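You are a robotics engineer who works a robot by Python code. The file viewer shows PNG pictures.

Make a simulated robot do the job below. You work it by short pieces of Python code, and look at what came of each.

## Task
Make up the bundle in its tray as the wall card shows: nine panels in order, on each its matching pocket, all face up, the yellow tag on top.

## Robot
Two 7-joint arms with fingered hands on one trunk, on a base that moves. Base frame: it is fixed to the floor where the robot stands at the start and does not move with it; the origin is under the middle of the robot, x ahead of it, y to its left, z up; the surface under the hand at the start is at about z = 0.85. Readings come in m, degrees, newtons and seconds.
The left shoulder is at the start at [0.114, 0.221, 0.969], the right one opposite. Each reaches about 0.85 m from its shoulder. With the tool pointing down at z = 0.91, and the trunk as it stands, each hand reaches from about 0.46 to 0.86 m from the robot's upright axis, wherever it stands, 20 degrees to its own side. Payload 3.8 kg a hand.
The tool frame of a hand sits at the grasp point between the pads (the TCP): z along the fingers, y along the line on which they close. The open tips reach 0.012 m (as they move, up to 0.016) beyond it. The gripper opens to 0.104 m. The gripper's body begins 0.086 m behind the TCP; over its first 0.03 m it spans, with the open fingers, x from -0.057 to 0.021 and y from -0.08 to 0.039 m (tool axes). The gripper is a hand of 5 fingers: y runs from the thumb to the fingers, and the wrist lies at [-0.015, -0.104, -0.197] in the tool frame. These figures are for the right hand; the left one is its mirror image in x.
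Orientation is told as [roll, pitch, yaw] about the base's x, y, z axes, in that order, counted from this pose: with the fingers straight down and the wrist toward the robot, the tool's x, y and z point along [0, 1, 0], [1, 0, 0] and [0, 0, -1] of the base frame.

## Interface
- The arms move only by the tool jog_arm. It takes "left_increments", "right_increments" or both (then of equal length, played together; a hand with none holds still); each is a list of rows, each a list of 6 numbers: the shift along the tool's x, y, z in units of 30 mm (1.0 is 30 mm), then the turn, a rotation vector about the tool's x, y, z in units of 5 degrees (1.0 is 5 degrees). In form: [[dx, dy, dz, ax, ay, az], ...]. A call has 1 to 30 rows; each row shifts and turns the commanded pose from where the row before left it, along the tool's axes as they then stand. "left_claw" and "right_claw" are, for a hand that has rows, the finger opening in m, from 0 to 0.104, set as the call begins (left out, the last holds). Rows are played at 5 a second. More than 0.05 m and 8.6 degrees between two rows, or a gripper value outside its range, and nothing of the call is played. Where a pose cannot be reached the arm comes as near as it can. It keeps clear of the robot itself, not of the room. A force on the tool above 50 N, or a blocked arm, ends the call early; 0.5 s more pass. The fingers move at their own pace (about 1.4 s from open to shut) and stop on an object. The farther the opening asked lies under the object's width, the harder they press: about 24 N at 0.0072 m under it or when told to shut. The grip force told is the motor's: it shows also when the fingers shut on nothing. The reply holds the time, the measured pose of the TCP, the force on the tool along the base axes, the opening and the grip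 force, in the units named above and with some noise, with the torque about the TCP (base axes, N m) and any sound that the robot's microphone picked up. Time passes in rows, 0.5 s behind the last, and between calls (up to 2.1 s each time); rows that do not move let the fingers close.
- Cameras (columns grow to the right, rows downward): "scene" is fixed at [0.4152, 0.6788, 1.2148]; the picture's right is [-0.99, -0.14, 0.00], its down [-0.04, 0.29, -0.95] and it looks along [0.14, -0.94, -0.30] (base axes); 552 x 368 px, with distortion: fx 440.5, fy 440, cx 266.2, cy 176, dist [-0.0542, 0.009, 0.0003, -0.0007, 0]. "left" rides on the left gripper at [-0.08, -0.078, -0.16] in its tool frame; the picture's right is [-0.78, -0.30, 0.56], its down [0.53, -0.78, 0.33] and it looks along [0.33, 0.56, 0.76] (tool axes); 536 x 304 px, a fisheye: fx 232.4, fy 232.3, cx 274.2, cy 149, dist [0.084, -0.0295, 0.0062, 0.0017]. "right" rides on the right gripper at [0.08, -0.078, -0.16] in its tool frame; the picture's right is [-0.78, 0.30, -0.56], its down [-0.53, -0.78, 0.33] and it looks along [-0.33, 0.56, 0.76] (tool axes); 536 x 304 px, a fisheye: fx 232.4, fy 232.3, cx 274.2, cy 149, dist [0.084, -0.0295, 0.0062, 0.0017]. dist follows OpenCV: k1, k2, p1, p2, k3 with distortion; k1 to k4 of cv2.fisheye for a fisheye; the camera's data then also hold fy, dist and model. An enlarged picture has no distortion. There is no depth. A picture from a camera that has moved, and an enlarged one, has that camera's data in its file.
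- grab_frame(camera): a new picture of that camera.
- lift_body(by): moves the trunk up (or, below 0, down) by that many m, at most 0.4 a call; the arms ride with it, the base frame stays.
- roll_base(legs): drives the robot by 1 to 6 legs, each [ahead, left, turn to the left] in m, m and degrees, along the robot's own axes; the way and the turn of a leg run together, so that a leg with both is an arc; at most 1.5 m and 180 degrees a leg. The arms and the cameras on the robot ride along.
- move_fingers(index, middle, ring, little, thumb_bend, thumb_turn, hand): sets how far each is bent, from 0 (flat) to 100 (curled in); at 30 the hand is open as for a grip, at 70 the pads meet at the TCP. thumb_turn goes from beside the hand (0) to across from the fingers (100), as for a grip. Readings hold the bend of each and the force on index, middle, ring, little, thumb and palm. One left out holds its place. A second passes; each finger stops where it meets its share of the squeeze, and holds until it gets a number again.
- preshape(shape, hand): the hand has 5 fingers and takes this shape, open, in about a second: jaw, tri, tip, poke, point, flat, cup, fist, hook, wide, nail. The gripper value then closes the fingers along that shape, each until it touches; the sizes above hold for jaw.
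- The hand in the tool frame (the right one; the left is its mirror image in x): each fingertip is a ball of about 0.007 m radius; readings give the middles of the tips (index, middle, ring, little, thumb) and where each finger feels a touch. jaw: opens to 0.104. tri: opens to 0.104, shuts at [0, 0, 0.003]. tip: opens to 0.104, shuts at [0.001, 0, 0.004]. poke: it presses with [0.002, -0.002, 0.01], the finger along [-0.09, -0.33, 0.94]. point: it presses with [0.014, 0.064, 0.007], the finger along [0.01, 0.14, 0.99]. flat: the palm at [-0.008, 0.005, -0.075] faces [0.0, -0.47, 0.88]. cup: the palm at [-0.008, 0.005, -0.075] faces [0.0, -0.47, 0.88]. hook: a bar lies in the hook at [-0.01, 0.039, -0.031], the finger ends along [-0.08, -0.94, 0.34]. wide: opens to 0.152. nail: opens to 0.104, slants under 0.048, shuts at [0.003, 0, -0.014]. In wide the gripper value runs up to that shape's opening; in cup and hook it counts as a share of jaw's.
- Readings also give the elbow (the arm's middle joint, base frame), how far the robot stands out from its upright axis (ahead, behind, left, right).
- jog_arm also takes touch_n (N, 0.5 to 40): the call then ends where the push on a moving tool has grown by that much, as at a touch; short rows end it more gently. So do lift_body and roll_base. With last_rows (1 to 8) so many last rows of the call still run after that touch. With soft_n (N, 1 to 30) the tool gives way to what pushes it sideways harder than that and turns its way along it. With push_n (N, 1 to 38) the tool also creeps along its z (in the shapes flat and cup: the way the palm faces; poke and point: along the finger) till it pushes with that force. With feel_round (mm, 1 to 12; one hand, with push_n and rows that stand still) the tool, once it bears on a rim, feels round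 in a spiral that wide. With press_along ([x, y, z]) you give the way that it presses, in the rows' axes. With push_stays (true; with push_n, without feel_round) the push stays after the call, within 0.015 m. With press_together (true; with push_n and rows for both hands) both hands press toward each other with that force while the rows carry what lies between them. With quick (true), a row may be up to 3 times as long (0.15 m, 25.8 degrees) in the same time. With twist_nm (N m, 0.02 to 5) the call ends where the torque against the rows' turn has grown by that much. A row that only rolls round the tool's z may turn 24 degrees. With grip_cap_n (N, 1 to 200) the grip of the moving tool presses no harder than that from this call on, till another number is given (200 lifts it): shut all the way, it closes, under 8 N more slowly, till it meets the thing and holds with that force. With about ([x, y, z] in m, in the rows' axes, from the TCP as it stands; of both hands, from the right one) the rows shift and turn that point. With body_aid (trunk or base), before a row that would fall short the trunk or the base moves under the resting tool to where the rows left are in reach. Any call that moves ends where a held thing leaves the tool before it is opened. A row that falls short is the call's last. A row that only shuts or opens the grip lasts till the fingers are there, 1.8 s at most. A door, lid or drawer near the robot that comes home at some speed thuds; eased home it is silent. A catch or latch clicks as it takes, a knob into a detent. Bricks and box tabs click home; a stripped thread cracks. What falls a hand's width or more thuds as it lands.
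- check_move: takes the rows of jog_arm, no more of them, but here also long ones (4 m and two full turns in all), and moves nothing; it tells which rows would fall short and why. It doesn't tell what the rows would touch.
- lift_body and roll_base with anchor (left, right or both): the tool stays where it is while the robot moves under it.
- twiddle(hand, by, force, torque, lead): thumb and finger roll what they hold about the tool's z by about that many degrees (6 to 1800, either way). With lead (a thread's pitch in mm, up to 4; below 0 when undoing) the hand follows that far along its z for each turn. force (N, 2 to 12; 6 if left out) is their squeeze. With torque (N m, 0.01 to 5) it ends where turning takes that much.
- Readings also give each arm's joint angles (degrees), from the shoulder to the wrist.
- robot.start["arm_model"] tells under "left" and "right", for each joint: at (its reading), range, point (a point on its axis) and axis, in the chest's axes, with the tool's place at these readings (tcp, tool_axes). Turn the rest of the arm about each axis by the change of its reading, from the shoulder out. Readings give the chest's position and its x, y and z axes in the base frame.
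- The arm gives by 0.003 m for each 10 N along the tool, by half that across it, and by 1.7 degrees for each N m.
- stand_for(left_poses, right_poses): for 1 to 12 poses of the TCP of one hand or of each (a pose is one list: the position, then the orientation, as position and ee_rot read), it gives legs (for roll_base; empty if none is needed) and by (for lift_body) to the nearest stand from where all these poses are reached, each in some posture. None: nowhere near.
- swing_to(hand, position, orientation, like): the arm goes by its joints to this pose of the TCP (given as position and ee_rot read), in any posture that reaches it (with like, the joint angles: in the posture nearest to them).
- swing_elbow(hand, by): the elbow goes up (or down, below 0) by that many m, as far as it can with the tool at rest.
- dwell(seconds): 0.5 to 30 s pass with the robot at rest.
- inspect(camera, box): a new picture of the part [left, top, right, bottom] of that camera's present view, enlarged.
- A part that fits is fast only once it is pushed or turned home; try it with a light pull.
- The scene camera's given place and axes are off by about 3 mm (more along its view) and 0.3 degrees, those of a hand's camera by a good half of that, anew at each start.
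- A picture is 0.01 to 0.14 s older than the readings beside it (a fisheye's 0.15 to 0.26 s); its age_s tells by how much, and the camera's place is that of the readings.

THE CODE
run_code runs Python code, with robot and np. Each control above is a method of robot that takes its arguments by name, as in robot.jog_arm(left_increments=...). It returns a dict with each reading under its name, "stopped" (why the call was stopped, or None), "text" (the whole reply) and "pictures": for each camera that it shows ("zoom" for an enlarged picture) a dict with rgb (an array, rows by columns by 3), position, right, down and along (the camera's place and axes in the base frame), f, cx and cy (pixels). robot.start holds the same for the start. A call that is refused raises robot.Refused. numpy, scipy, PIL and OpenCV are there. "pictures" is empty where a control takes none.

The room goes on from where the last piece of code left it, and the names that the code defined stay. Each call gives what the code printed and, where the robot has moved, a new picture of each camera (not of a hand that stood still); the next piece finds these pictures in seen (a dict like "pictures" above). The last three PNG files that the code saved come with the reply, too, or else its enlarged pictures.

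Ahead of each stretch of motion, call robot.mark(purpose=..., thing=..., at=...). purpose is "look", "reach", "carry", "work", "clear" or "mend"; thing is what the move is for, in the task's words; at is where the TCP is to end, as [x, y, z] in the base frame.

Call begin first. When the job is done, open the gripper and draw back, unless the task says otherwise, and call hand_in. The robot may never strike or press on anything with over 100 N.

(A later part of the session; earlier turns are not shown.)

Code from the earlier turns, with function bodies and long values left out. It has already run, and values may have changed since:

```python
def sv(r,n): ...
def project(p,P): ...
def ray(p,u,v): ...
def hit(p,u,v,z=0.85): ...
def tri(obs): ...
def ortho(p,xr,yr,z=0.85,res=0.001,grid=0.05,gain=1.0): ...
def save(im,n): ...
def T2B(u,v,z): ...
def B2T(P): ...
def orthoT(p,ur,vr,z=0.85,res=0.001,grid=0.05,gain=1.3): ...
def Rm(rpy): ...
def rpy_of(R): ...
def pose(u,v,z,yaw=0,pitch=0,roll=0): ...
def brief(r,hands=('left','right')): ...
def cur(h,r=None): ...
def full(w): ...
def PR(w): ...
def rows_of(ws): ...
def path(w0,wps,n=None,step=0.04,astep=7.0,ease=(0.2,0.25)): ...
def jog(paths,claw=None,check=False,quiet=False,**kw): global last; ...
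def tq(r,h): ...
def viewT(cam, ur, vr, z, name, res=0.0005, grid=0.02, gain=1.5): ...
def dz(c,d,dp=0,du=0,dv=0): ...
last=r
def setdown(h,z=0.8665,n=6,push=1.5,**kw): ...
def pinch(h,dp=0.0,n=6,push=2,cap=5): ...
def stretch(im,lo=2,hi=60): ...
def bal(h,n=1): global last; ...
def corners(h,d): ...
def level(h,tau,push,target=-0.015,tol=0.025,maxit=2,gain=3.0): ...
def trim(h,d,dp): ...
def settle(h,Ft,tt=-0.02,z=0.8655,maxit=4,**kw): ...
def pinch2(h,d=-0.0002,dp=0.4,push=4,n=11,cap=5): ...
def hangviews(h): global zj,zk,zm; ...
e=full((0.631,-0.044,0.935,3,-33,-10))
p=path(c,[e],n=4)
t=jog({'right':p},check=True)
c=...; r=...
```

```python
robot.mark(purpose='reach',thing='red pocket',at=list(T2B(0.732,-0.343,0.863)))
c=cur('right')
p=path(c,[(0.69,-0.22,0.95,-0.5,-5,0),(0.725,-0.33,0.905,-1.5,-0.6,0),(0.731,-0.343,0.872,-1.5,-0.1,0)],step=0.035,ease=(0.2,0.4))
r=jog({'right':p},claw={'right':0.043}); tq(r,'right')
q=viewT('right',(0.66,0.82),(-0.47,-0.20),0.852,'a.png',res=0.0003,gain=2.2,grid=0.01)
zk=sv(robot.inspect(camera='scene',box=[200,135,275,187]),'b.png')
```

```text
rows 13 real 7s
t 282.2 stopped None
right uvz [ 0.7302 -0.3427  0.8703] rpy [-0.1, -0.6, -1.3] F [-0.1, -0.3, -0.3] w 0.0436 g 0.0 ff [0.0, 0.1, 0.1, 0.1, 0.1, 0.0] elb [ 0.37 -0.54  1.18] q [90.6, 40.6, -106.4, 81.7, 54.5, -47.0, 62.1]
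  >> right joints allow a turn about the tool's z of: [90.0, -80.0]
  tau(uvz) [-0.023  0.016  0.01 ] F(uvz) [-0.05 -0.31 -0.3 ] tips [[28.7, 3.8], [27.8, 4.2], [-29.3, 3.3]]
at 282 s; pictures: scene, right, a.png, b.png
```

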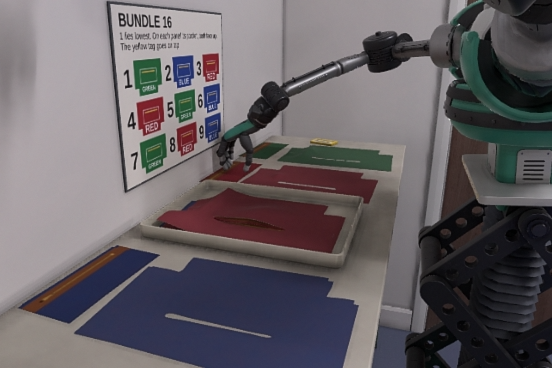

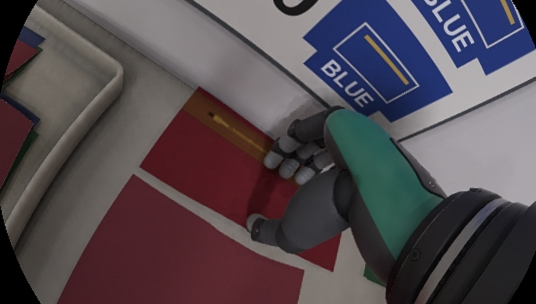

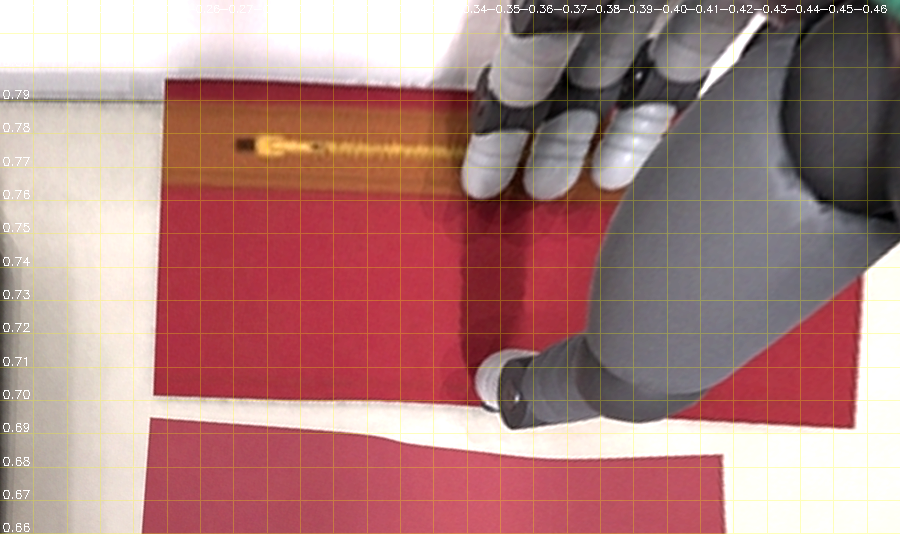

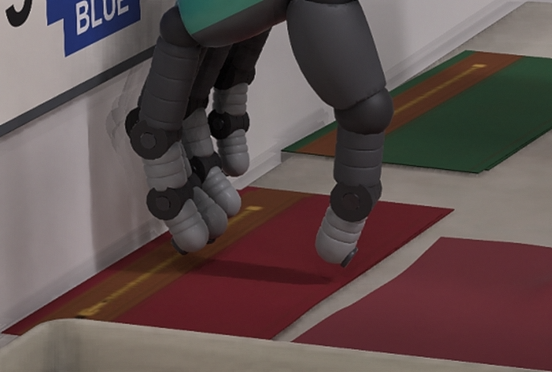

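```python
ok=settle('right',3.5,z=0.865,tt=-0.03,u=0.7345,v=-0.345,pitch=-0.05,roll=0)
if ok:
    robot.mark(purpose='work',thing='red pocket',at=list(T2B(0.7345,-0.345,0.863)))
    r=pinch2('right',d=-0.0001,dp=0.05,push=4,n=7)
    zk=sv(robot.inspect(camera='scene',box=[195,135,295,200]),'b.png')
    zj=sv(robot.inspect(camera='right',box=[110,70,360,300]),'c.png')
```

```text
rows 8 real 9s
t 284.3 stopped None
right uvz [ 0.7357 -0.3457  0.8628] rpy [0.2, 0.0, -1.3] F [-0.3, -0.2, 3.6] w 0.0424 g 0.2 ff [0.0, 0.0, 0.0, 0.0, 0.0, 0.0] elb [ 0.38 -0.54  1.17] q [89.5, 39.6, -106.0, 78.9, 55.9, -45.9, 60.3]
  >> left_mean force: [-0.43, 0.08, 0.06]
  >> right_mean force: [-0.77, -0.17, 4.44]
  >> right joints allow a turn about the tool's z of: [90.0, -80.0]
  tau(uvz) [-0.087 -0.025 -0.03 ] F(uvz) [-0.26 -0.25  3.6 ] tips [[28.7, 3.8], [27.9, 3.4], [-29.3, 3.3]]
tau_v [np.float64(-0.025), np.float64(-0.076)] Fz [3.6, 3.48] pitch -0.1
rows 7 real 12s
t 286.7 stopped None
right uvz [ 0.7372 -0.3445  0.8642] rpy [0.2, 0.1, -1.3] F [0.6, 0.1, 6.0] w 0.0002 g 0.1 ff [0.0, 0.0, 0.1, 0.0, 0.0, 0.0] elb [ 0.38 -0.54  1.17] q [89.6, 39.3, -105.9, 78.5, 56.5, -46.0, 59.8]
  >> left_mean force: [0.07, -0.13, 0.08]
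  >> right_mean force: [0.48, -0.15, 5.9]
  >> right joints allow a turn about the tool's z of: [90.0, -80.0]
  tau(uvz) [-0.023  0.016  0.01 ] F(uvz) [0.57 0.2  6.  ] tips [[3.8, 4.8], [8.5, 4.3], [-13.5, 3.7]]
at 287 s; pictures: scene, right, b.png, c.png
```

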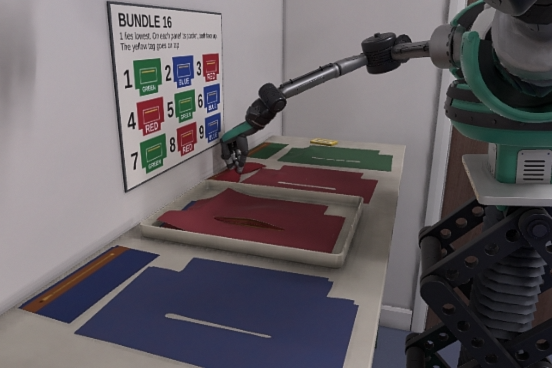

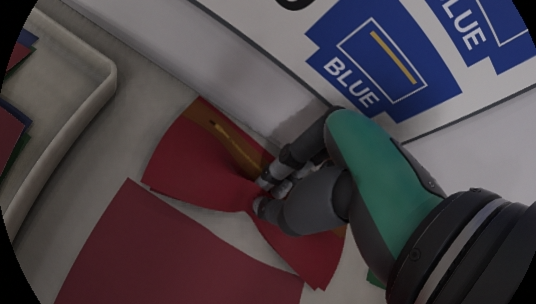

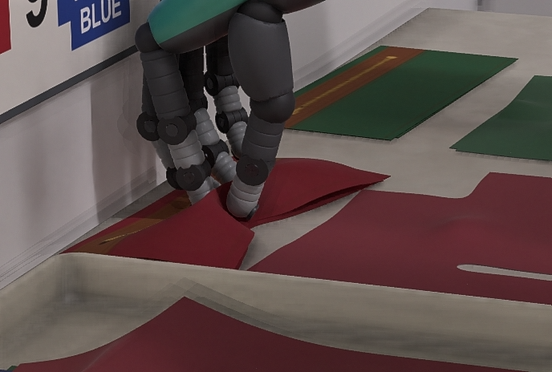

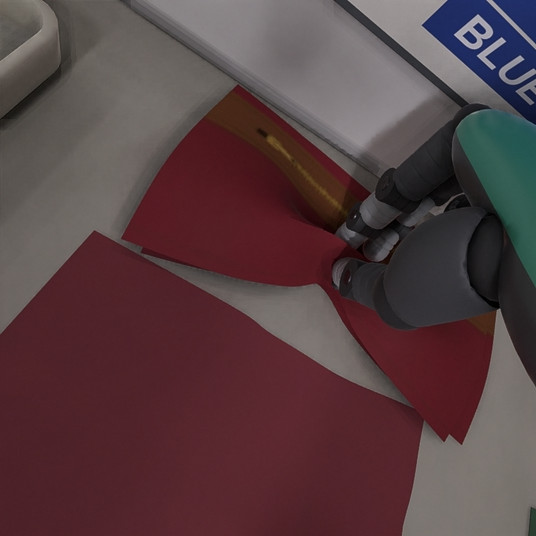

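```python
import inspect as _i
print(cur('right'),cur('left'))
r=robot.grab_frame(camera='right'); save(r['pictures']['right']['rgb'],'r.png') if False else None
print(last['text'])
```

```text
[ 0.73720281 -0.34454877  0.8642     -1.3         0.1         0.2       ] [  0.57008234   0.21994286   1.3002     -19.9         -0.1
  -0.2       ]
(im, n)
t: 286.7
left_position: [0.5992, 0.1197, 1.3002]
left_ee_rot: [-0.2, -0.1, -29.7]
left_contact_force: [0.3, -0.6, 0.0]
left_mean force: [0.07, -0.13, 0.08]
left_wrist_torque: [-0.02, -0.02, -0.02]
left_gripper_width: 0.0485
left_grasp_force: 0.0
left_shape: jaw
left_bend: [51.0, 51.0, 51.0, 51.0, 53.0, 100.0]
left_finger forces: [0.0, 0.0, 0.0, 0.0, 0.0, 0.0]
left_fingertips: [[-0.0064, 0.0321, 0.0041], [0.0117, 0.0316, 0.0041], [0.0279, 0.0331, 0.0003], [0.043, 0.0342, -0.0118], [-0.0001, -0.0329, 0.0034]]
left_joint angles: [140.1, 69.0, -96.2, 85.1, 105.0, -90.0, 0.1]
left_elbow: [0.2806, 0.2888, 1.2967]
right_position: [0.6678, -0.465, 0.8642]
right_ee_rot: [0.2, 0.1, -11.1]
right_contact_force: [0.6, 0.1, 6.0]
right_mean force: [0.48, -0.15, 5.9]
right_wrist_torque: [-0.02, 0.02, 0.01]
right_gripper_width: 0.0002
right_grasp_force: 0.1
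right_shape: jaw
right_bend: [70.0, 68.0, 71.0, 71.0, 68.0, 100.0]
right_finger forces: [0.0, 0.0, 0.1, 0.0, 0.0, 0.0]
right_fingertips: [[0.0057, 0.0038, 0.0048], [-0.0109, 0.0085, 0.0043], [-0.0282, 0.0031, 0.0006], [-0.0424, 0.0035, -0.0119], [0.0002, -0.0135, 0.0037]]
right_joint angles: [89.6, 39.3, -105.9, 78.5, 56.5, -46.0, 59.8]
right_elbow: [0.2814, -0.5944, 1.1727]
right joints allow a turn about the tool's z of: [90.0, -80.0]
trunk travel left (down, up): [-0.278, 0.178]
robot x, y, heading: [0.0706, -0.1675, -9.5]
stands out: [0.686, 0.382, 0.544, 0.458]
chest position: [0.0647, -0.1648, 1.2064]
chest axes: [[0.9827, -0.1648, -0.085], [0.1653, 0.9862, -0.0003], [0.0839, -0.0138, 0.9964]]
at 287 s; pictures: none, as the robot has not moved
```

```python
a=robot.grab_frame(camera='right'); save(a['pictures']['right']['rgb'],'a.png')
b=robot.grab_frame(camera='scene'); save(b['pictures']['scene']['rgb'],'b.png')
c=robot.grab_frame(camera='left'); save(c['pictures']['left']['rgb'],'c.png')
import dis
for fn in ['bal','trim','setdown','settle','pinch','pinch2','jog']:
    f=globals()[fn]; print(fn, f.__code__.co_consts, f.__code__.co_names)
```

```text
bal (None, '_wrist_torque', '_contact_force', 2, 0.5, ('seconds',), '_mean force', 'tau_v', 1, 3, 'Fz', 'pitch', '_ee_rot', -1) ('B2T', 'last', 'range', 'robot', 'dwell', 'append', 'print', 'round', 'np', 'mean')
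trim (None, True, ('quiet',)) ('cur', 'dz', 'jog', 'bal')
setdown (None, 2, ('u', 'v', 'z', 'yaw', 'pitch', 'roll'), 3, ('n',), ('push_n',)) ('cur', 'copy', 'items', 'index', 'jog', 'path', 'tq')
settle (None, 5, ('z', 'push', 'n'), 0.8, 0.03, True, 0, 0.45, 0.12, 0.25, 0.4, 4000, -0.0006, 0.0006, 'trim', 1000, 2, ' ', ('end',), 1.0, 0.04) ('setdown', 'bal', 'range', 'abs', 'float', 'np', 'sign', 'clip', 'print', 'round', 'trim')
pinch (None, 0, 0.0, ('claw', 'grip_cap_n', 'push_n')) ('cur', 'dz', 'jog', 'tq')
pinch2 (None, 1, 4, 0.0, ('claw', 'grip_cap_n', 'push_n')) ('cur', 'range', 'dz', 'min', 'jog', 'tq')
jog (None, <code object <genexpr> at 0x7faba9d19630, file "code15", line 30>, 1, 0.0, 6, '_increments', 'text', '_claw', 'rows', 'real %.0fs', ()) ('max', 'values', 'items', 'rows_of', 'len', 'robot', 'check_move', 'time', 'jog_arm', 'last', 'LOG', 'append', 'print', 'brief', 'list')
at 287 s; pictures: a.png, b.png, c.png
```

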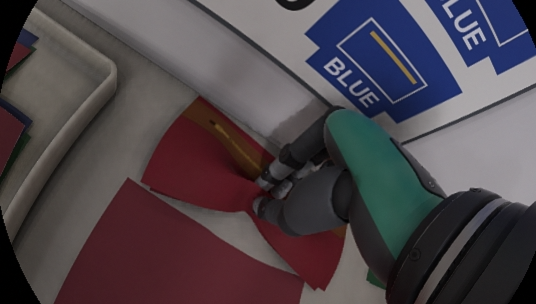

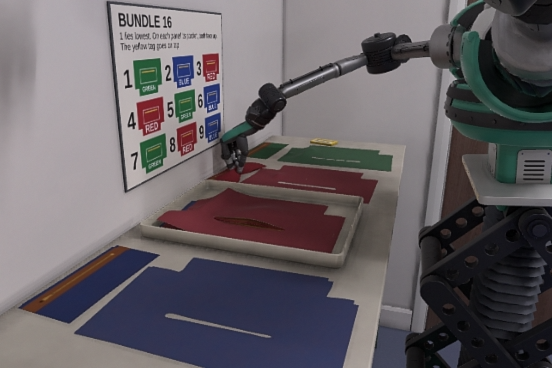

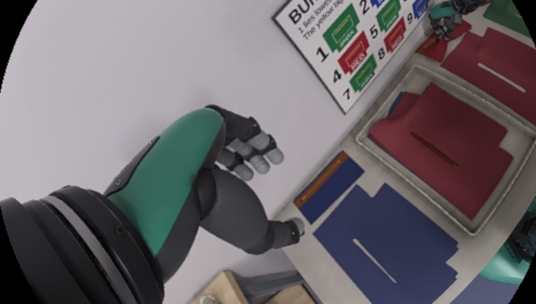

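```python
sv(robot.inspect(camera='right',box=[130,80,370,304]),'a.png')
sv(robot.inspect(camera='scene',box=[190,130,300,205]),'b.png')
sv(robot.inspect(camera='left',box=[400,0,500,75]),'c.png')
```

```text
at 287 s; pictures: a.png, b.png, c.png
```

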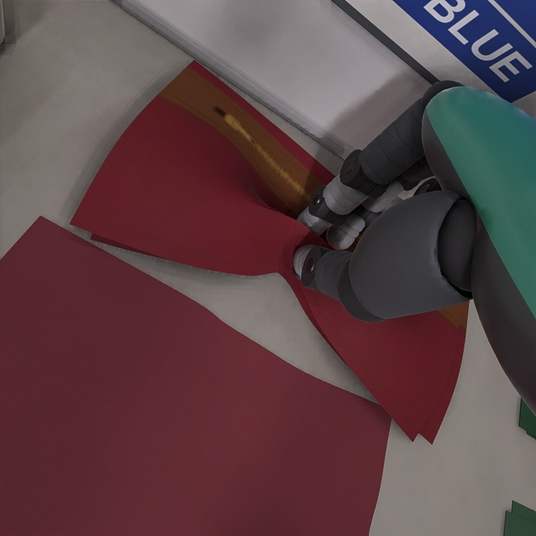

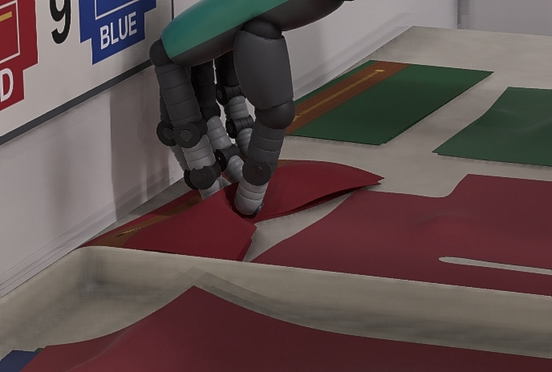

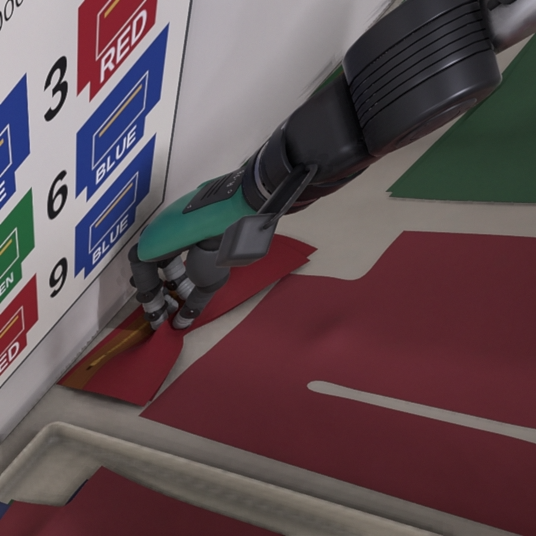

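```python
robot.mark(purpose='mend',thing='red pocket',at=list(T2B@np.array([0.737,-0.3445,0.868])))
c=cur('right'); c0=dz(c,-0.0018)
w=c.copy(); w[2]=0.8675
r=jog({'right':[c0,dz(c0,0.003),w,w]})
tq(r,'right')
r=jog({'right':[w]*6},claw={'right':0.040},grip_cap_n=200)
tq(r,'right'); print(cur('right'))
sv(robot.inspect(camera='right',box=[130,80,370,304]),'a.png')
sv(robot.inspect(camera='scene',box=[190,130,300,205]),'b.png')
sv(robot.inspect(camera='left',box=[400,0,500,75]),'c.png')
```

```text
Traceback (most recent call last):
  File "code139", line 2, in <module>
    robot.mark(purpose='mend',thing='red pocket',at=list(T2B@np.array([0.737,-0.3445,0.868])))
                                                         ~~~^~~~~~~~~~~~~~~~~~~~~~~~~~~~~~~~
ValueError: matmul: Input operand 0 does not have enough dimensions (has 0, gufunc core with signature (n?,k),(k,m?)->(n?,m?) requires 1)
at 287 s; pictures: none, as the robot has not moved
```

```python
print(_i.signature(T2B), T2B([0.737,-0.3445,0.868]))
def mark(p,t,uvz): robot.mark(purpose=p,thing=t,at=[float(x) for x in T2B(list(uvz[:3]))])
mark('mend','red pocket',[0.737,-0.3445,0.868])
c=cur('right'); c0=dz(c,-0.0018)
w=c.copy(); w[2]=0.8675
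r=jog({'right':[c0,dz(c0,0.003),w,w]})
tq(r,'right')
r=jog({'right':[w]*6},claw={'right':0.040},grip_cap_n=200)
tq(r,'right'); print(cur('right'))
sv(robot.inspect(camera='right',box=[130,80,370,304]),'a.png')
sv(robot.inspect(camera='scene',box=[190,130,300,205]),'b.png')
sv(robot.inspect(camera='left',box=[400,0,500,75]),'c.png')
```

```text
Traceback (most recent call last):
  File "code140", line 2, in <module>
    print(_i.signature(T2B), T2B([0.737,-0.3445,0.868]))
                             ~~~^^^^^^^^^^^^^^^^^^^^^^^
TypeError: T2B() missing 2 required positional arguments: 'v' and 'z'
at 287 s; pictures: none, as the robot has not moved
```

```python
print(T2B(0.737,-0.3445,0.868), B2T)
def mark(p,t,uvz): robot.mark(purpose=p,thing=t,at=[float(x) for x in T2B(*list(uvz[:3]))])
mark('mend','red pocket',[0.737,-0.3445,0.868])
c=cur('right'); c0=dz(c,-0.0018)
w=c.copy(); w[2]=0.8675
r=jog({'right':[c0,dz(c0,0.003),w,w]})
tq(r,'right')
r=jog({'right':[w]*6},claw={'right':0.040},grip_cap_n=200)
tq(r,'right'); print(cur('right'))
sv(robot.inspect(camera='right',box=[130,80,370,304]),'a.png')
sv(robot.inspect(camera='scene',box=[190,130,300,205]),'b.png')
sv(robot.inspect(camera='left',box=[400,0,500,75]),'c.png')
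```

```text
[ 0.66760845 -0.46491742  0.868     ] <function B2T at 0x7fabb45aa660>
rows 3 real 5s
t 287.7 stopped None
right uvz [ 0.7343 -0.3471  0.8669] rpy [0.0, 0.3, -1.3] F [-0.2, 0.9, 0.6] w 0.0 g 5.6 ff [0.1, 0.0, 0.0, 0.0, 0.0, 0.1] elb [ 0.38 -0.54  1.17] q [89.8, 39.7, -105.8, 79.1, 56.5, -46.5, 59.7]
  >> right joints allow a turn about the tool's z of: [90.0, -80.0]
  tau(uvz) [ 0.013 -0.018  0.01 ] F(uvz) [-0.35  0.85  0.6 ] tips [[4.0, 3.4], [5.1, 3.7], [-12.9, 3.6]]
rows 5 real 7s
t 289.7 stopped None
right uvz [ 0.7345 -0.3469  0.8666] rpy [0.0, 0.3, -1.3] F [0.5, 0.4, -0.7] w 0.0409 g 0.0 ff [0.0, 0.0, 0.0, 0.0, 0.1, 0.0] elb [ 0.38 -0.54  1.17] q [89.8, 39.6, -105.8, 79.1, 56.5, -46.4, 59.7]
  >> left_mean force: [0.06, -0.11, -0.08]
  >> right_mean force: [0.13, 0.06, 0.09]
  >> right joints allow a turn about the tool's z of: [90.0, -80.0]
  tau(uvz) [-0.02  -0.003  0.   ] F(uvz) [ 0.42  0.48 -0.7 ] tips [[27.0, 4.0], [26.8, 3.2], [-27.8, 2.9]]
[ 0.73445442 -0.34685015  0.8666     -1.3         0.3         0.        ]
at 290 s; pictures: scene, right, a.png, b.png, c.png
```

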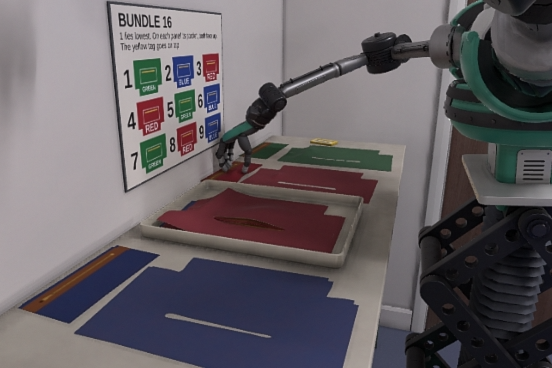

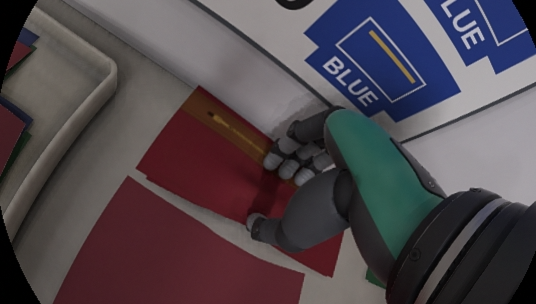

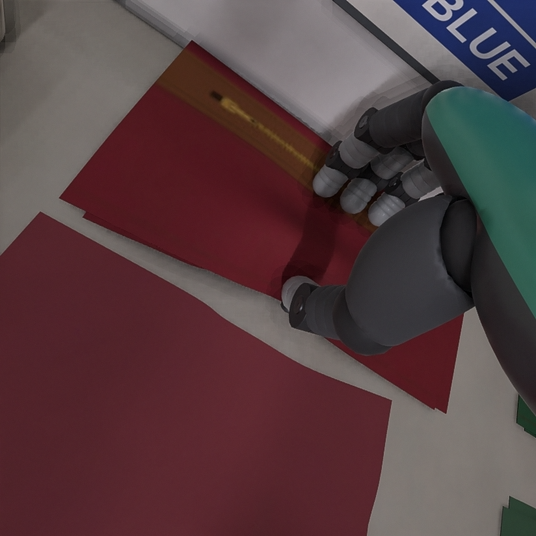

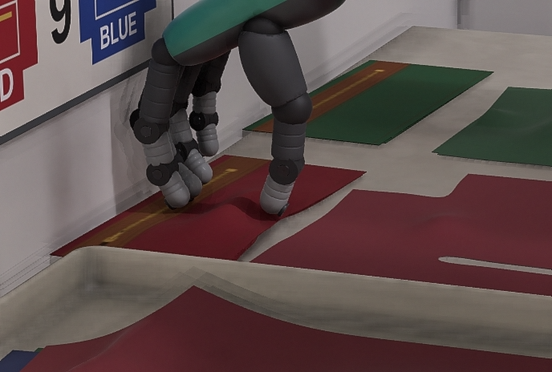

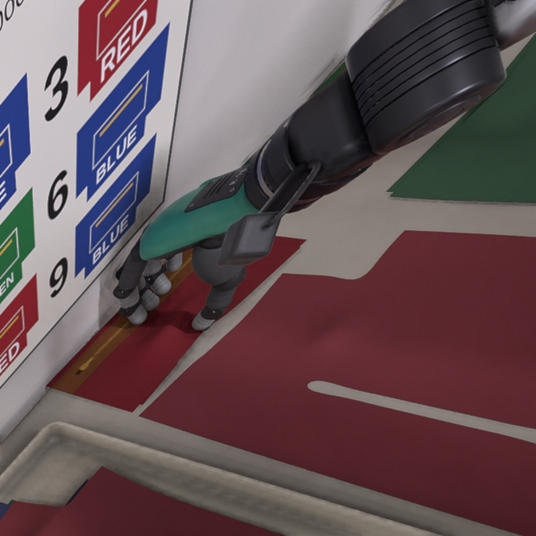

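```python
viewT('right',(0.66,0.80),(-0.47,-0.21),0.853,'a.png',res=0.0004,grid=0.02,gain=1.8)
sv(robot.inspect(camera='scene',box=[205,155,275,200]),'b.png')
sv(robot.inspect(camera='right',box=[210,150,330,270]),'c.png')
```

```text
at 290 s; pictures: a.png, b.png, c.png
```

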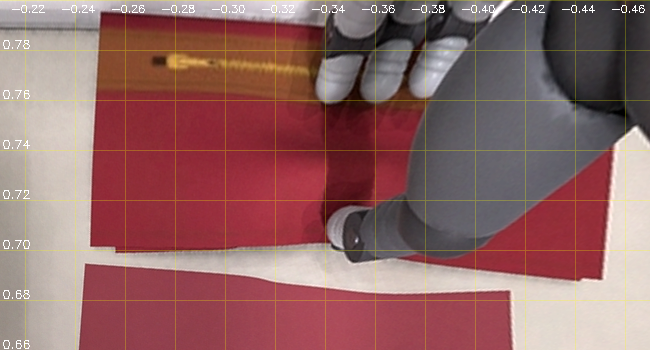

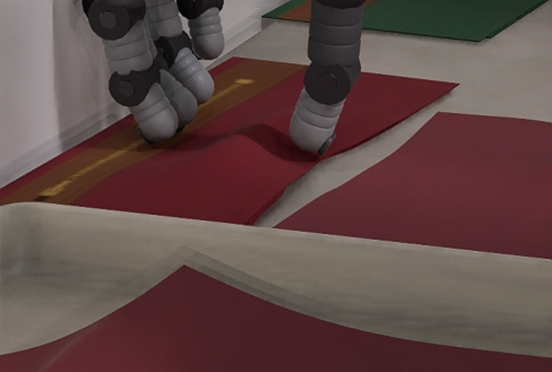

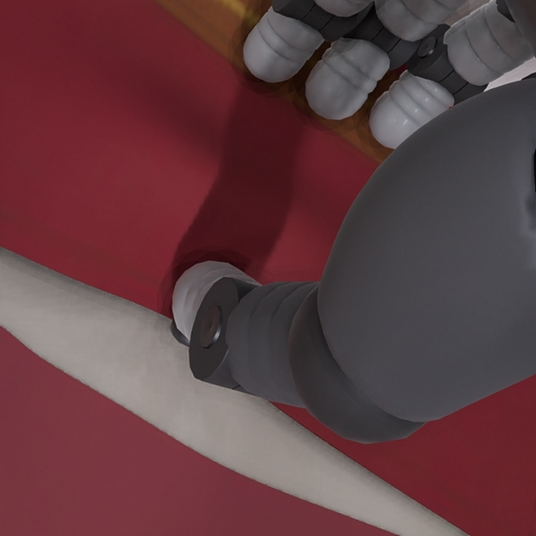

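```python
mark('reach','red pocket',[0.7375,-0.347,0.8645])
c=cur('right')
w=c.copy(); w[0]=0.7375; w[2]=0.8645; w[4]=-0.2; w[5]=0.0
r=jog({'right':list(path(c,[w],n=3))+[w,w,w]})
tq(r,'right'); print(cur('right'))
```

```text
rows 6 real 5s
t 291.0 stopped None
right uvz [ 0.7384 -0.346   0.8635] rpy [0.2, -0.3, -1.4] F [-3.3, -0.8, 0.7] w 0.0399 g 0.1 ff [0.0, 2.6, 0.1, 0.0, 0.0, 0.0] elb [ 0.38 -0.54  1.17] q [89.3, 39.3, -105.7, 78.4, 55.7, -45.8, 60.3]
  >> left_mean force: [-0.24, 0.29, 0.14]
  >> right_mean force: [-2.29, -0.23, 0.56]
  >> right_touch: [-, [-0.0109, 0.059, -0.0342], -, -, -]
  >> right joints allow a turn about the tool's z of: [90.0, -80.0]
  tau(uvz) [ 0.063 -0.131 -0.07 ] F(uvz) [-3.12 -1.35  0.7 ] tips [[27.0, 4.0], [25.9, 4.4], [-27.8, 2.9]]
[ 0.73836201 -0.34597223  0.8635     -1.4        -0.3         0.2       ]
at 291 s; pictures: scene, right
```

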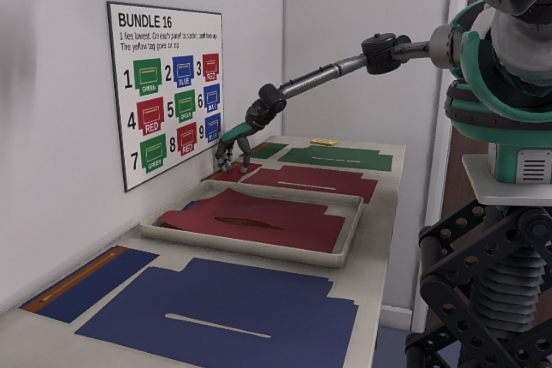

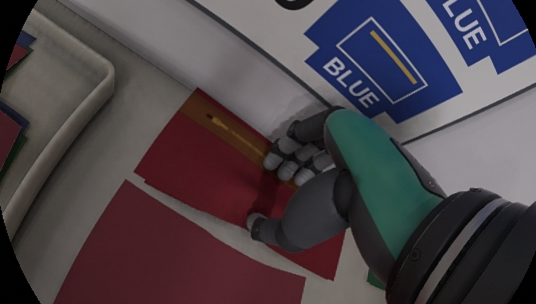

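```python
c=cur('right')
r=jog({'right':[c]*9},claw={'right':0.0},grip_cap_n=5,push_n=1.3)
tq(r,'right'); print(cur('right'))
sv(robot.inspect(camera='right',box=[130,80,370,304]),'a.png')
sv(robot.inspect(camera='scene',box=[205,155,275,200]),'b.png')
sv(robot.inspect(camera='left',box=[400,0,500,75]),'c.png')
```

```text
rows 8 real 14s
t 294.1 stopped None
right uvz [ 0.7388 -0.346   0.8674] rpy [0.2, -0.2, -1.3] F [0.5, -1.1, 2.2] w 0.0001 g 5.2 ff [0.0, 0.0, 0.0, 0.0, 0.1, 0.1] elb [ 0.38 -0.54  1.17] q [89.6, 39.3, -105.5, 78.3, 56.4, -46.1, 59.5]
  >> left_mean force: [-0.08, 0.05, -0.01]
  >> right_mean force: [0.06, -0.04, 3.14]
  >> right joints allow a turn about the tool's z of: [90.0, -80.0]
  tau(uvz) [-0.04   0.054  0.   ] F(uvz) [ 0.68 -1.    2.2 ] tips [[4.3, 3.5], [3.0, 6.5], [-12.5, 3.5]]
[ 0.7387732  -0.34600269  0.8674     -1.3        -0.2         0.2       ]
at 294 s; pictures: scene, right, a.png, b.png, c.png
```

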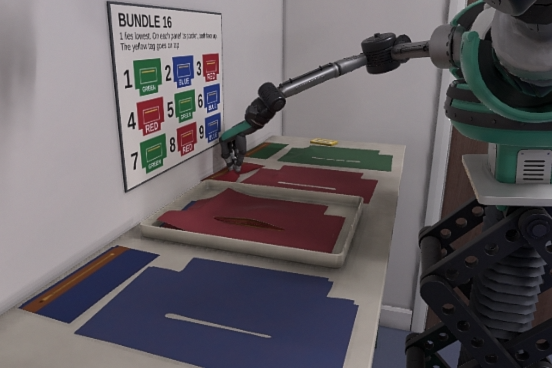

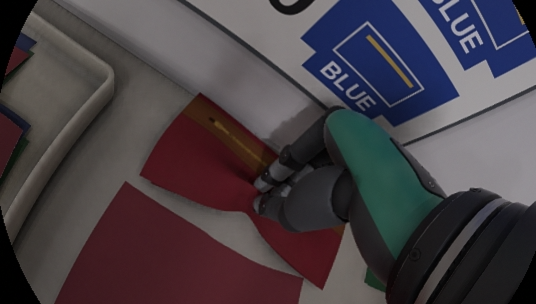

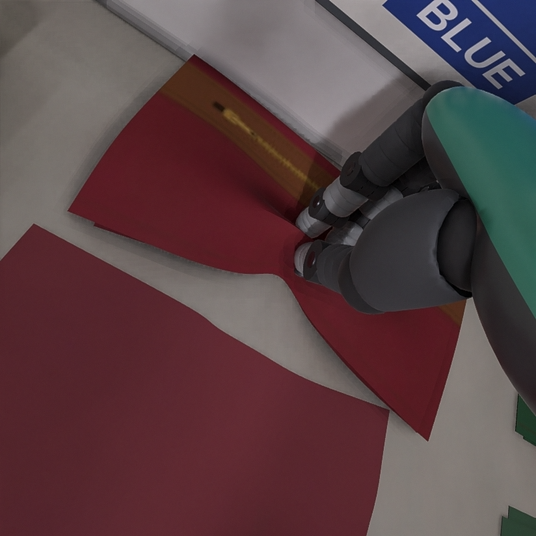

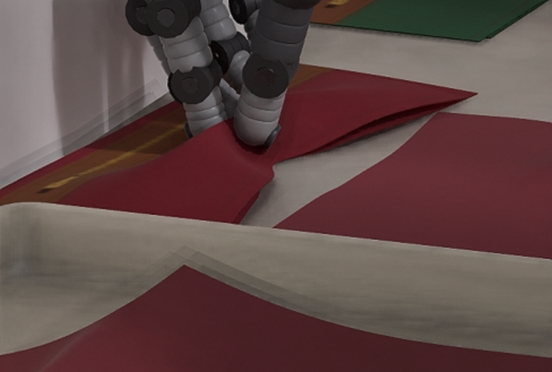

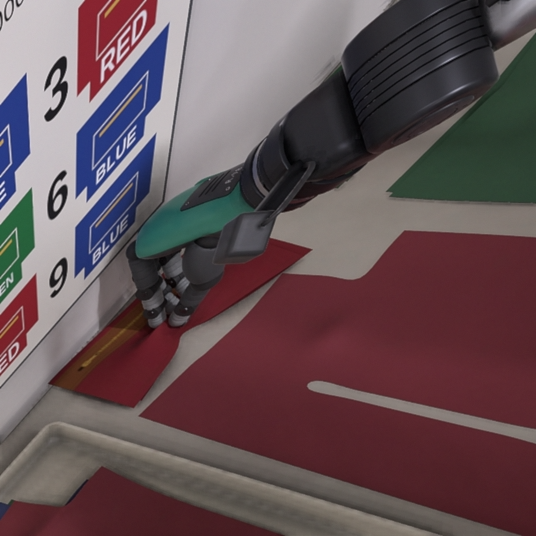

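```python
c=cur('right'); c0=dz(c,-0.0005)
w=c.copy(); w[2]=0.91; w[0]=0.730
mark('carry','red pocket',w)
r=jog({'right':list(path(c0,[w],n=6))+[w]})
tq(r,'right'); print(cur('right'))
sv(robot.inspect(camera='right',box=[130,80,370,304]),'a.png')
sv(robot.inspect(camera='scene',box=[190,130,300,205]),'b.png')
sv(robot.inspect(camera='left',box=[400,0,500,75]),'c.png')
```

```text
rows 7 real 7s
t 295.6 stopped None
right uvz [ 0.7295 -0.3465  0.9088] rpy [0.2, -0.1, -1.2] F [0.2, 0.1, 0.4] w 0.0001 g 5.2 ff [0.0, 0.1, 0.0, 0.1, 0.0, 0.0] elb [ 0.37 -0.55  1.19] q [93.1, 42.7, -103.4, 84.3, 58.1, -51.0, 58.5]
  >> right joints allow a turn about the tool's z of: [90.0, -90.0]
  tau(uvz) [0.005 0.031 0.   ] F(uvz) [0.18 0.13 0.4 ] tips [[2.7, 4.6], [3.0, 6.5], [-12.5, 3.5]]
[ 0.72952022 -0.34648467  0.9088     -1.2        -0.1         0.2       ]
at 296 s; pictures: scene, right, a.png, b.png, c.png
```

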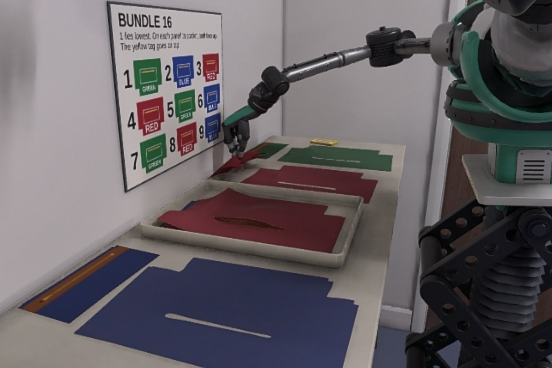

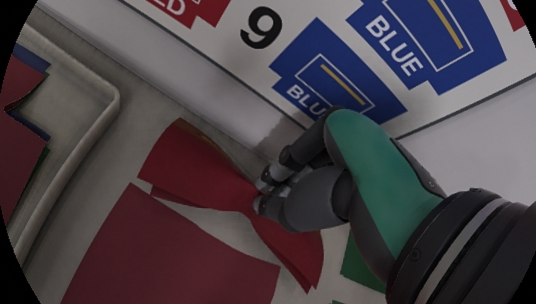

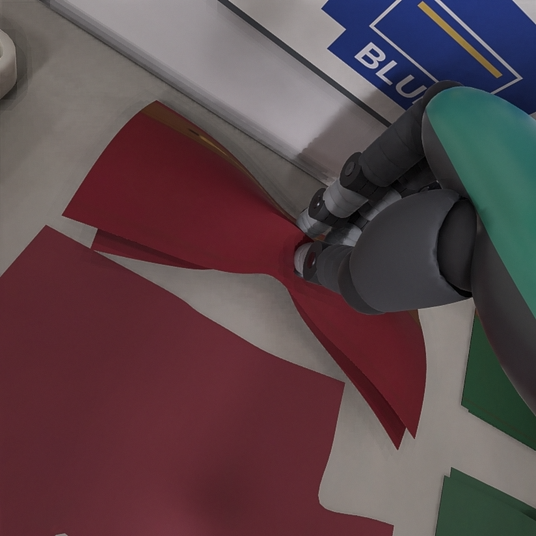

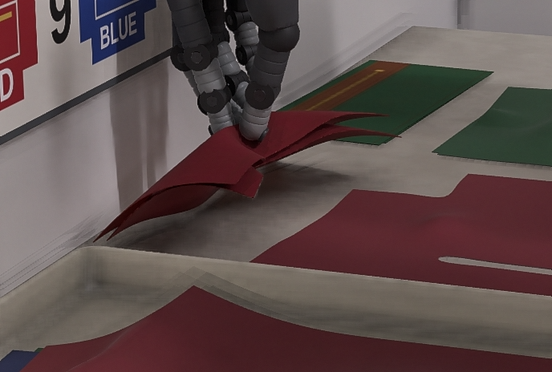

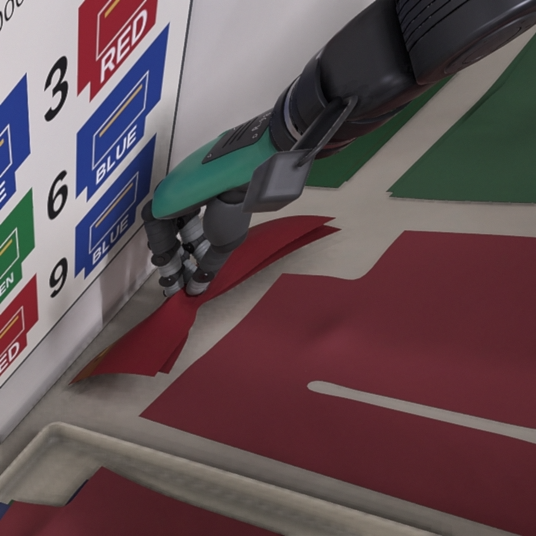

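```python
print(last['right_bend'], last['right_fingertips'])
sv(robot.inspect(camera='scene',box=[222,148,258,172]),'b.png')
sv(robot.inspect(camera='right',box=[235,170,305,240]),'a.png')
sv(robot.inspect(camera='left',box=[420,15,450,45]),'c.png')
```

```text
[69.0, 70.0, 71.0, 72.0, 70.0, 100.0] [[0.0059, 0.0027, 0.0046], [-0.0108, 0.003, 0.0065], [-0.0281, 0.0003, 0.001], [-0.0423, 0.0007, -0.012], [-0.0003, -0.0125, 0.0035]]
at 296 s; pictures: b.png, a.png, c.png
```

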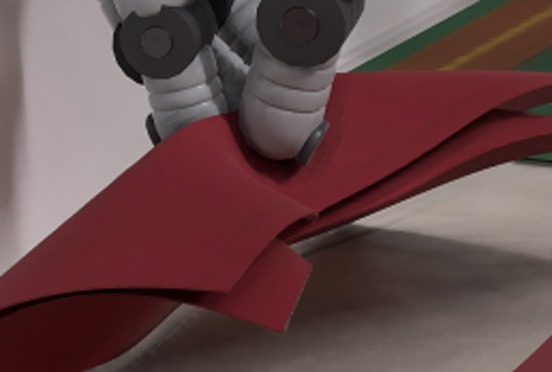

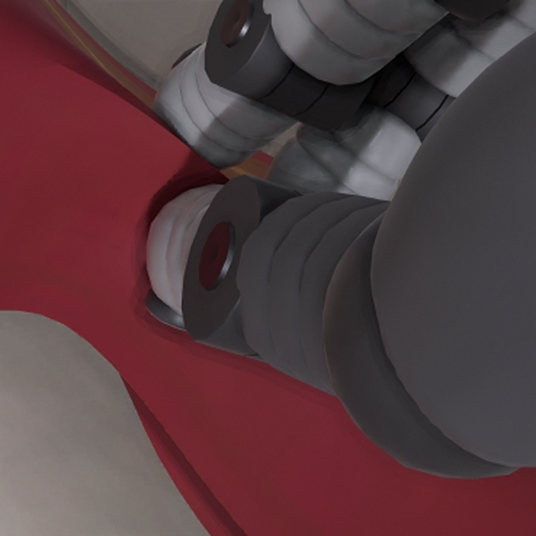

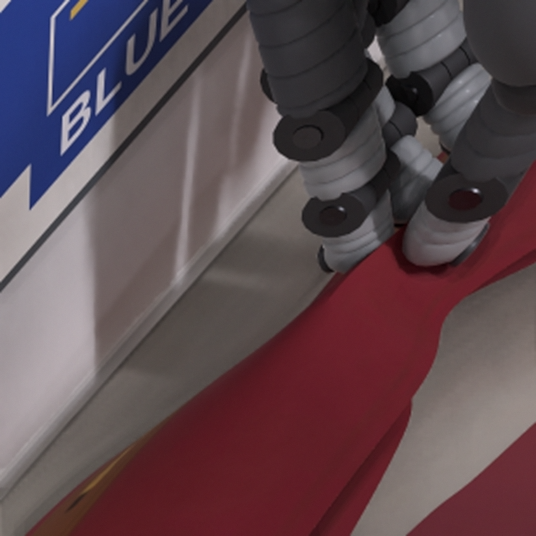

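```python
mark('mend','red pocket',cur('right'))
r=robot.move_fingers(hand='right',thumb_bend=66); last=r
print(r['right_bend'], r['right_fingertips'], r['right_grasp_force'], r['right_gripper_width'], r['stopped'])
sv(robot.inspect(camera='scene',box=[190,130,300,205]),'b.png')
sv(robot.inspect(camera='right',box=[130,80,370,304]),'a.png')
```

```text
[71.0, 72.0, 71.0, 72.0, 67.0, 100.0] [[0.0061, -0.0016, 0.0023], [-0.0107, -0.0016, 0.0036], [-0.0281, 0.0003, 0.001], [-0.0423, 0.0007, -0.012], [-0.001, -0.0169, 0.0043]] 0.1 0.0022 None
at 297 s; pictures: scene, b.png, a.png
```

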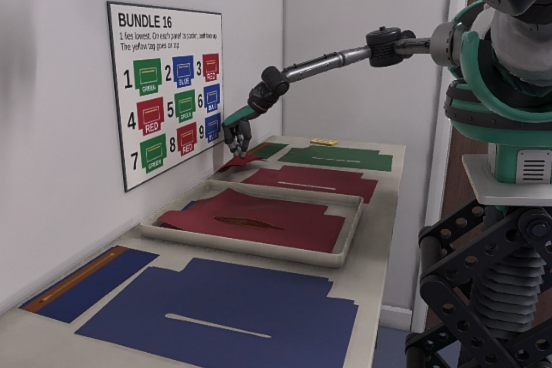

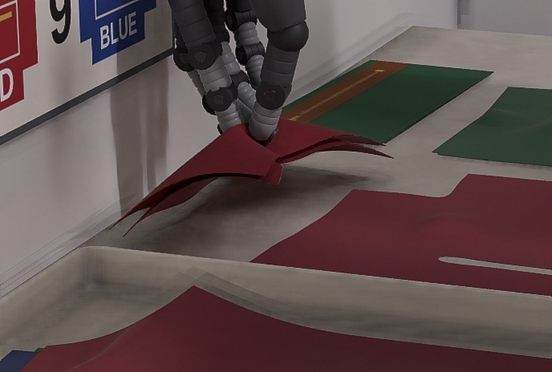

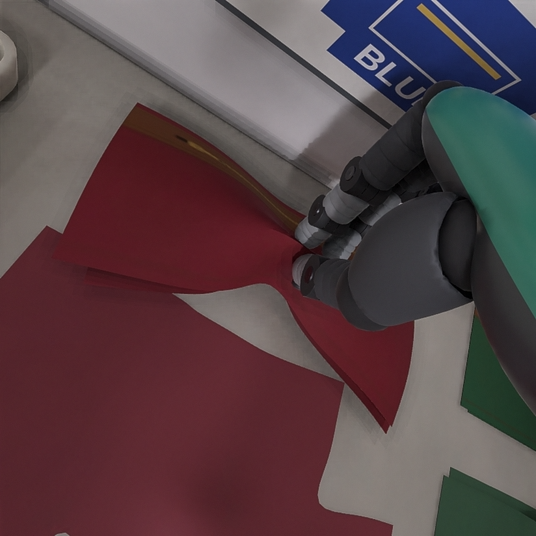

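```python
r=robot.move_fingers(hand='right',index=70.3,middle=70.5); last=r
print(r['right_bend'], r['right_fingertips'], r['right_grasp_force'], r['right_gripper_width'], r['stopped'])
sv(robot.inspect(camera='scene',box=[190,130,300,205]),'b.png')
sv(robot.inspect(camera='right',box=[130,80,370,304]),'a.png')
```

```text
[71.0, 70.0, 71.0, 72.0, 66.0, 100.0] [[0.0049, 0.0016, 0.0044], [-0.0103, 0.0041, 0.004], [-0.0281, 0.0003, 0.001], [-0.0423, 0.0007, -0.012], [-0.001, -0.0145, 0.0034]] 0.0 0.0014 None
at 298 s; pictures: scene, b.png, a.png
```

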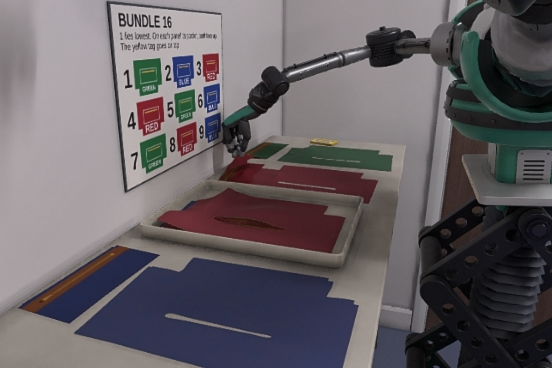

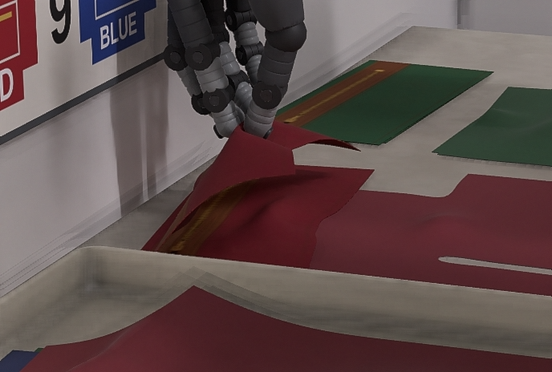

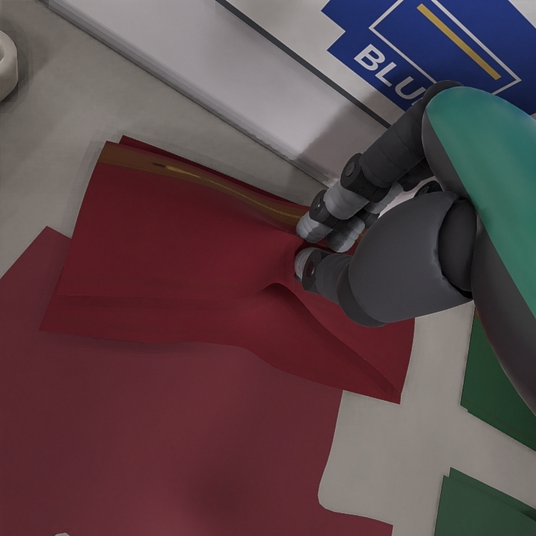

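```python
r=robot.move_fingers(hand='right',index=73,middle=73,thumb_bend=69); last=r
print(r['right_bend'], r['right_fingertips'], r['right_grasp_force'], r['right_gripper_width'], r['stopped'])
sv(robot.inspect(camera='scene',box=[190,130,300,205]),'b.png')
viewT('right',(0.62,0.80),(-0.49,-0.19),0.853,'a.png',res=0.0005,grid=0.02,gain=1.8)
viewT('left',(0.36,0.78),(-0.22,0.12),0.87,'c.png',res=0.0007,grid=0.04,gain=1.6)
```

```text
[68.0, 73.0, 71.0, 72.0, 69.0, 100.0] [[0.0059, 0.0078, 0.005], [-0.0108, 0.0012, -0.0011], [-0.0281, 0.0003, 0.001], [-0.0423, 0.0007, -0.012], [-0.0003, -0.0091, 0.0032]] 0.0 0.0034 None
at 300 s; pictures: scene, b.png, a.png, c.png
```

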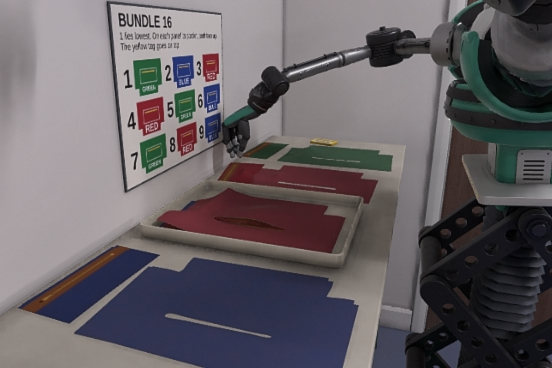

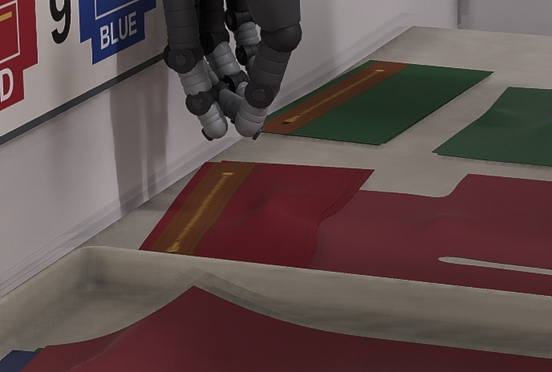

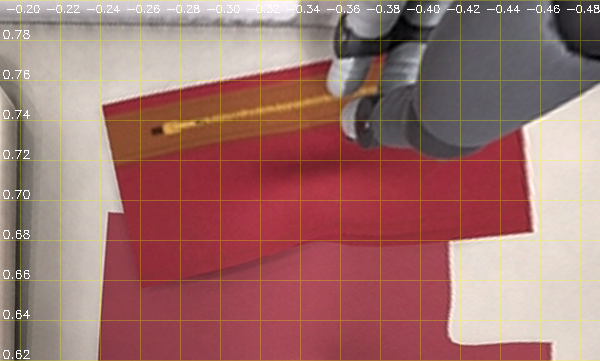

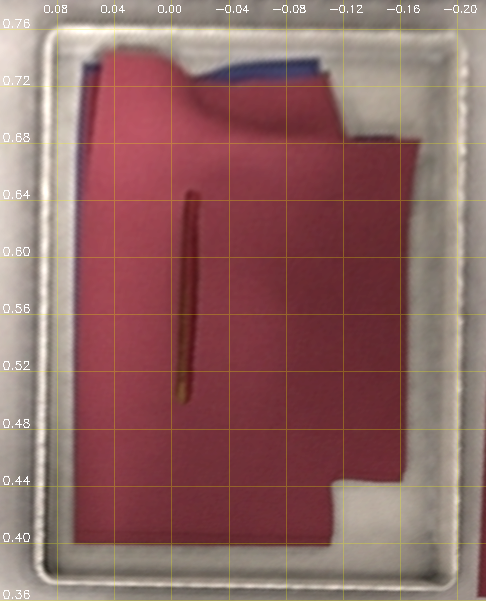

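```python
sv(robot.inspect(camera='scene',box=[208,155,280,195]),'b.png')
viewT('left',(0.62,0.80),(-0.49,-0.19),0.853,'c.png',res=0.0005,grid=0.02,gain=2.2)
z=robot.inspect(camera='right',box=[140,110,340,290]); im=z['pictures']['zoom']['rgb'].astype(float)
g=im[...,0]; save(np.clip((g-60)*4,0,255).astype(np.uint8)[...,None].repeat(3,2),'a.png')
```

```text
at 300 s; pictures: b.png, c.png, a.png
```

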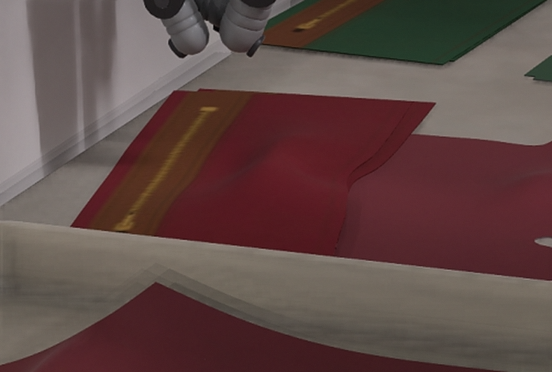

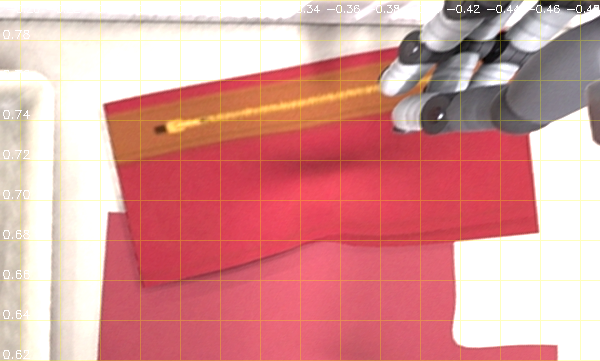

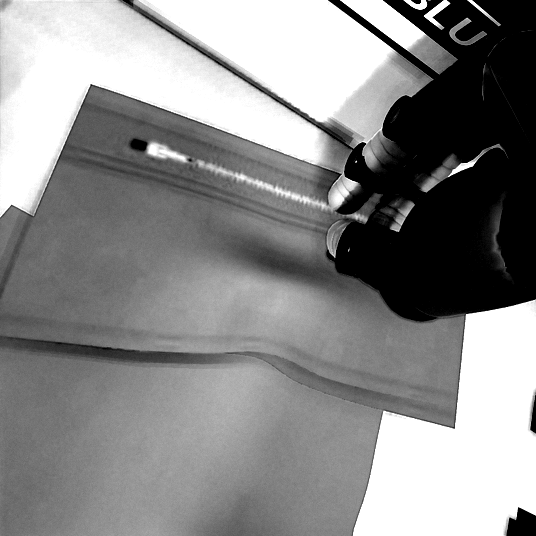

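```python
c=cur('right')
w=full([0.722,-0.399,0.871,8.5,-0.2,0.0])
mark('reach','red pocket',[0.722,-0.399,0.864])
r=jog({'right':list(path(c,[full([0.724,-0.385,0.895,6,0,0]),w],n=6))+[w]},claw={'right':0.042},grip_cap_n=200)
tq(r,'right'); print(cur('right'))
viewT('right',(0.64,0.80),(-0.49,-0.25),0.853,'a.png',res=0.0004,grid=0.02,gain=1.8)
sv(robot.inspect(camera='scene',box=[208,150,280,195]),'b.png')
```

```text
rows 7 real 5s
t 301.3 stopped None
right uvz [ 0.7231 -0.3972  0.8702] rpy [0.0, 0.0, 8.1] F [-1.0, 0.9, -0.4] w 0.0426 g 0.0 ff [0.0, 0.0, 0.1, 0.0, 0.1, 0.0] elb [ 0.34 -0.57  1.18] q [90.4, 49.2, -105.8, 82.1, 65.1, -38.8, 40.4]
  >> right joints allow a turn about the tool's z of: [110.0, -70.0]
  tau(uvz) [ 0.008  0.012 -0.02 ] F(uvz) [-1.14  0.72 -0.4 ] tips [[28.4, 3.8], [28.0, 2.7], [-28.8, 2.8]]
[ 0.72306234 -0.39722426  0.8702      8.1         0.          0.        ]
at 301 s; pictures: scene, right, a.png, b.png
```

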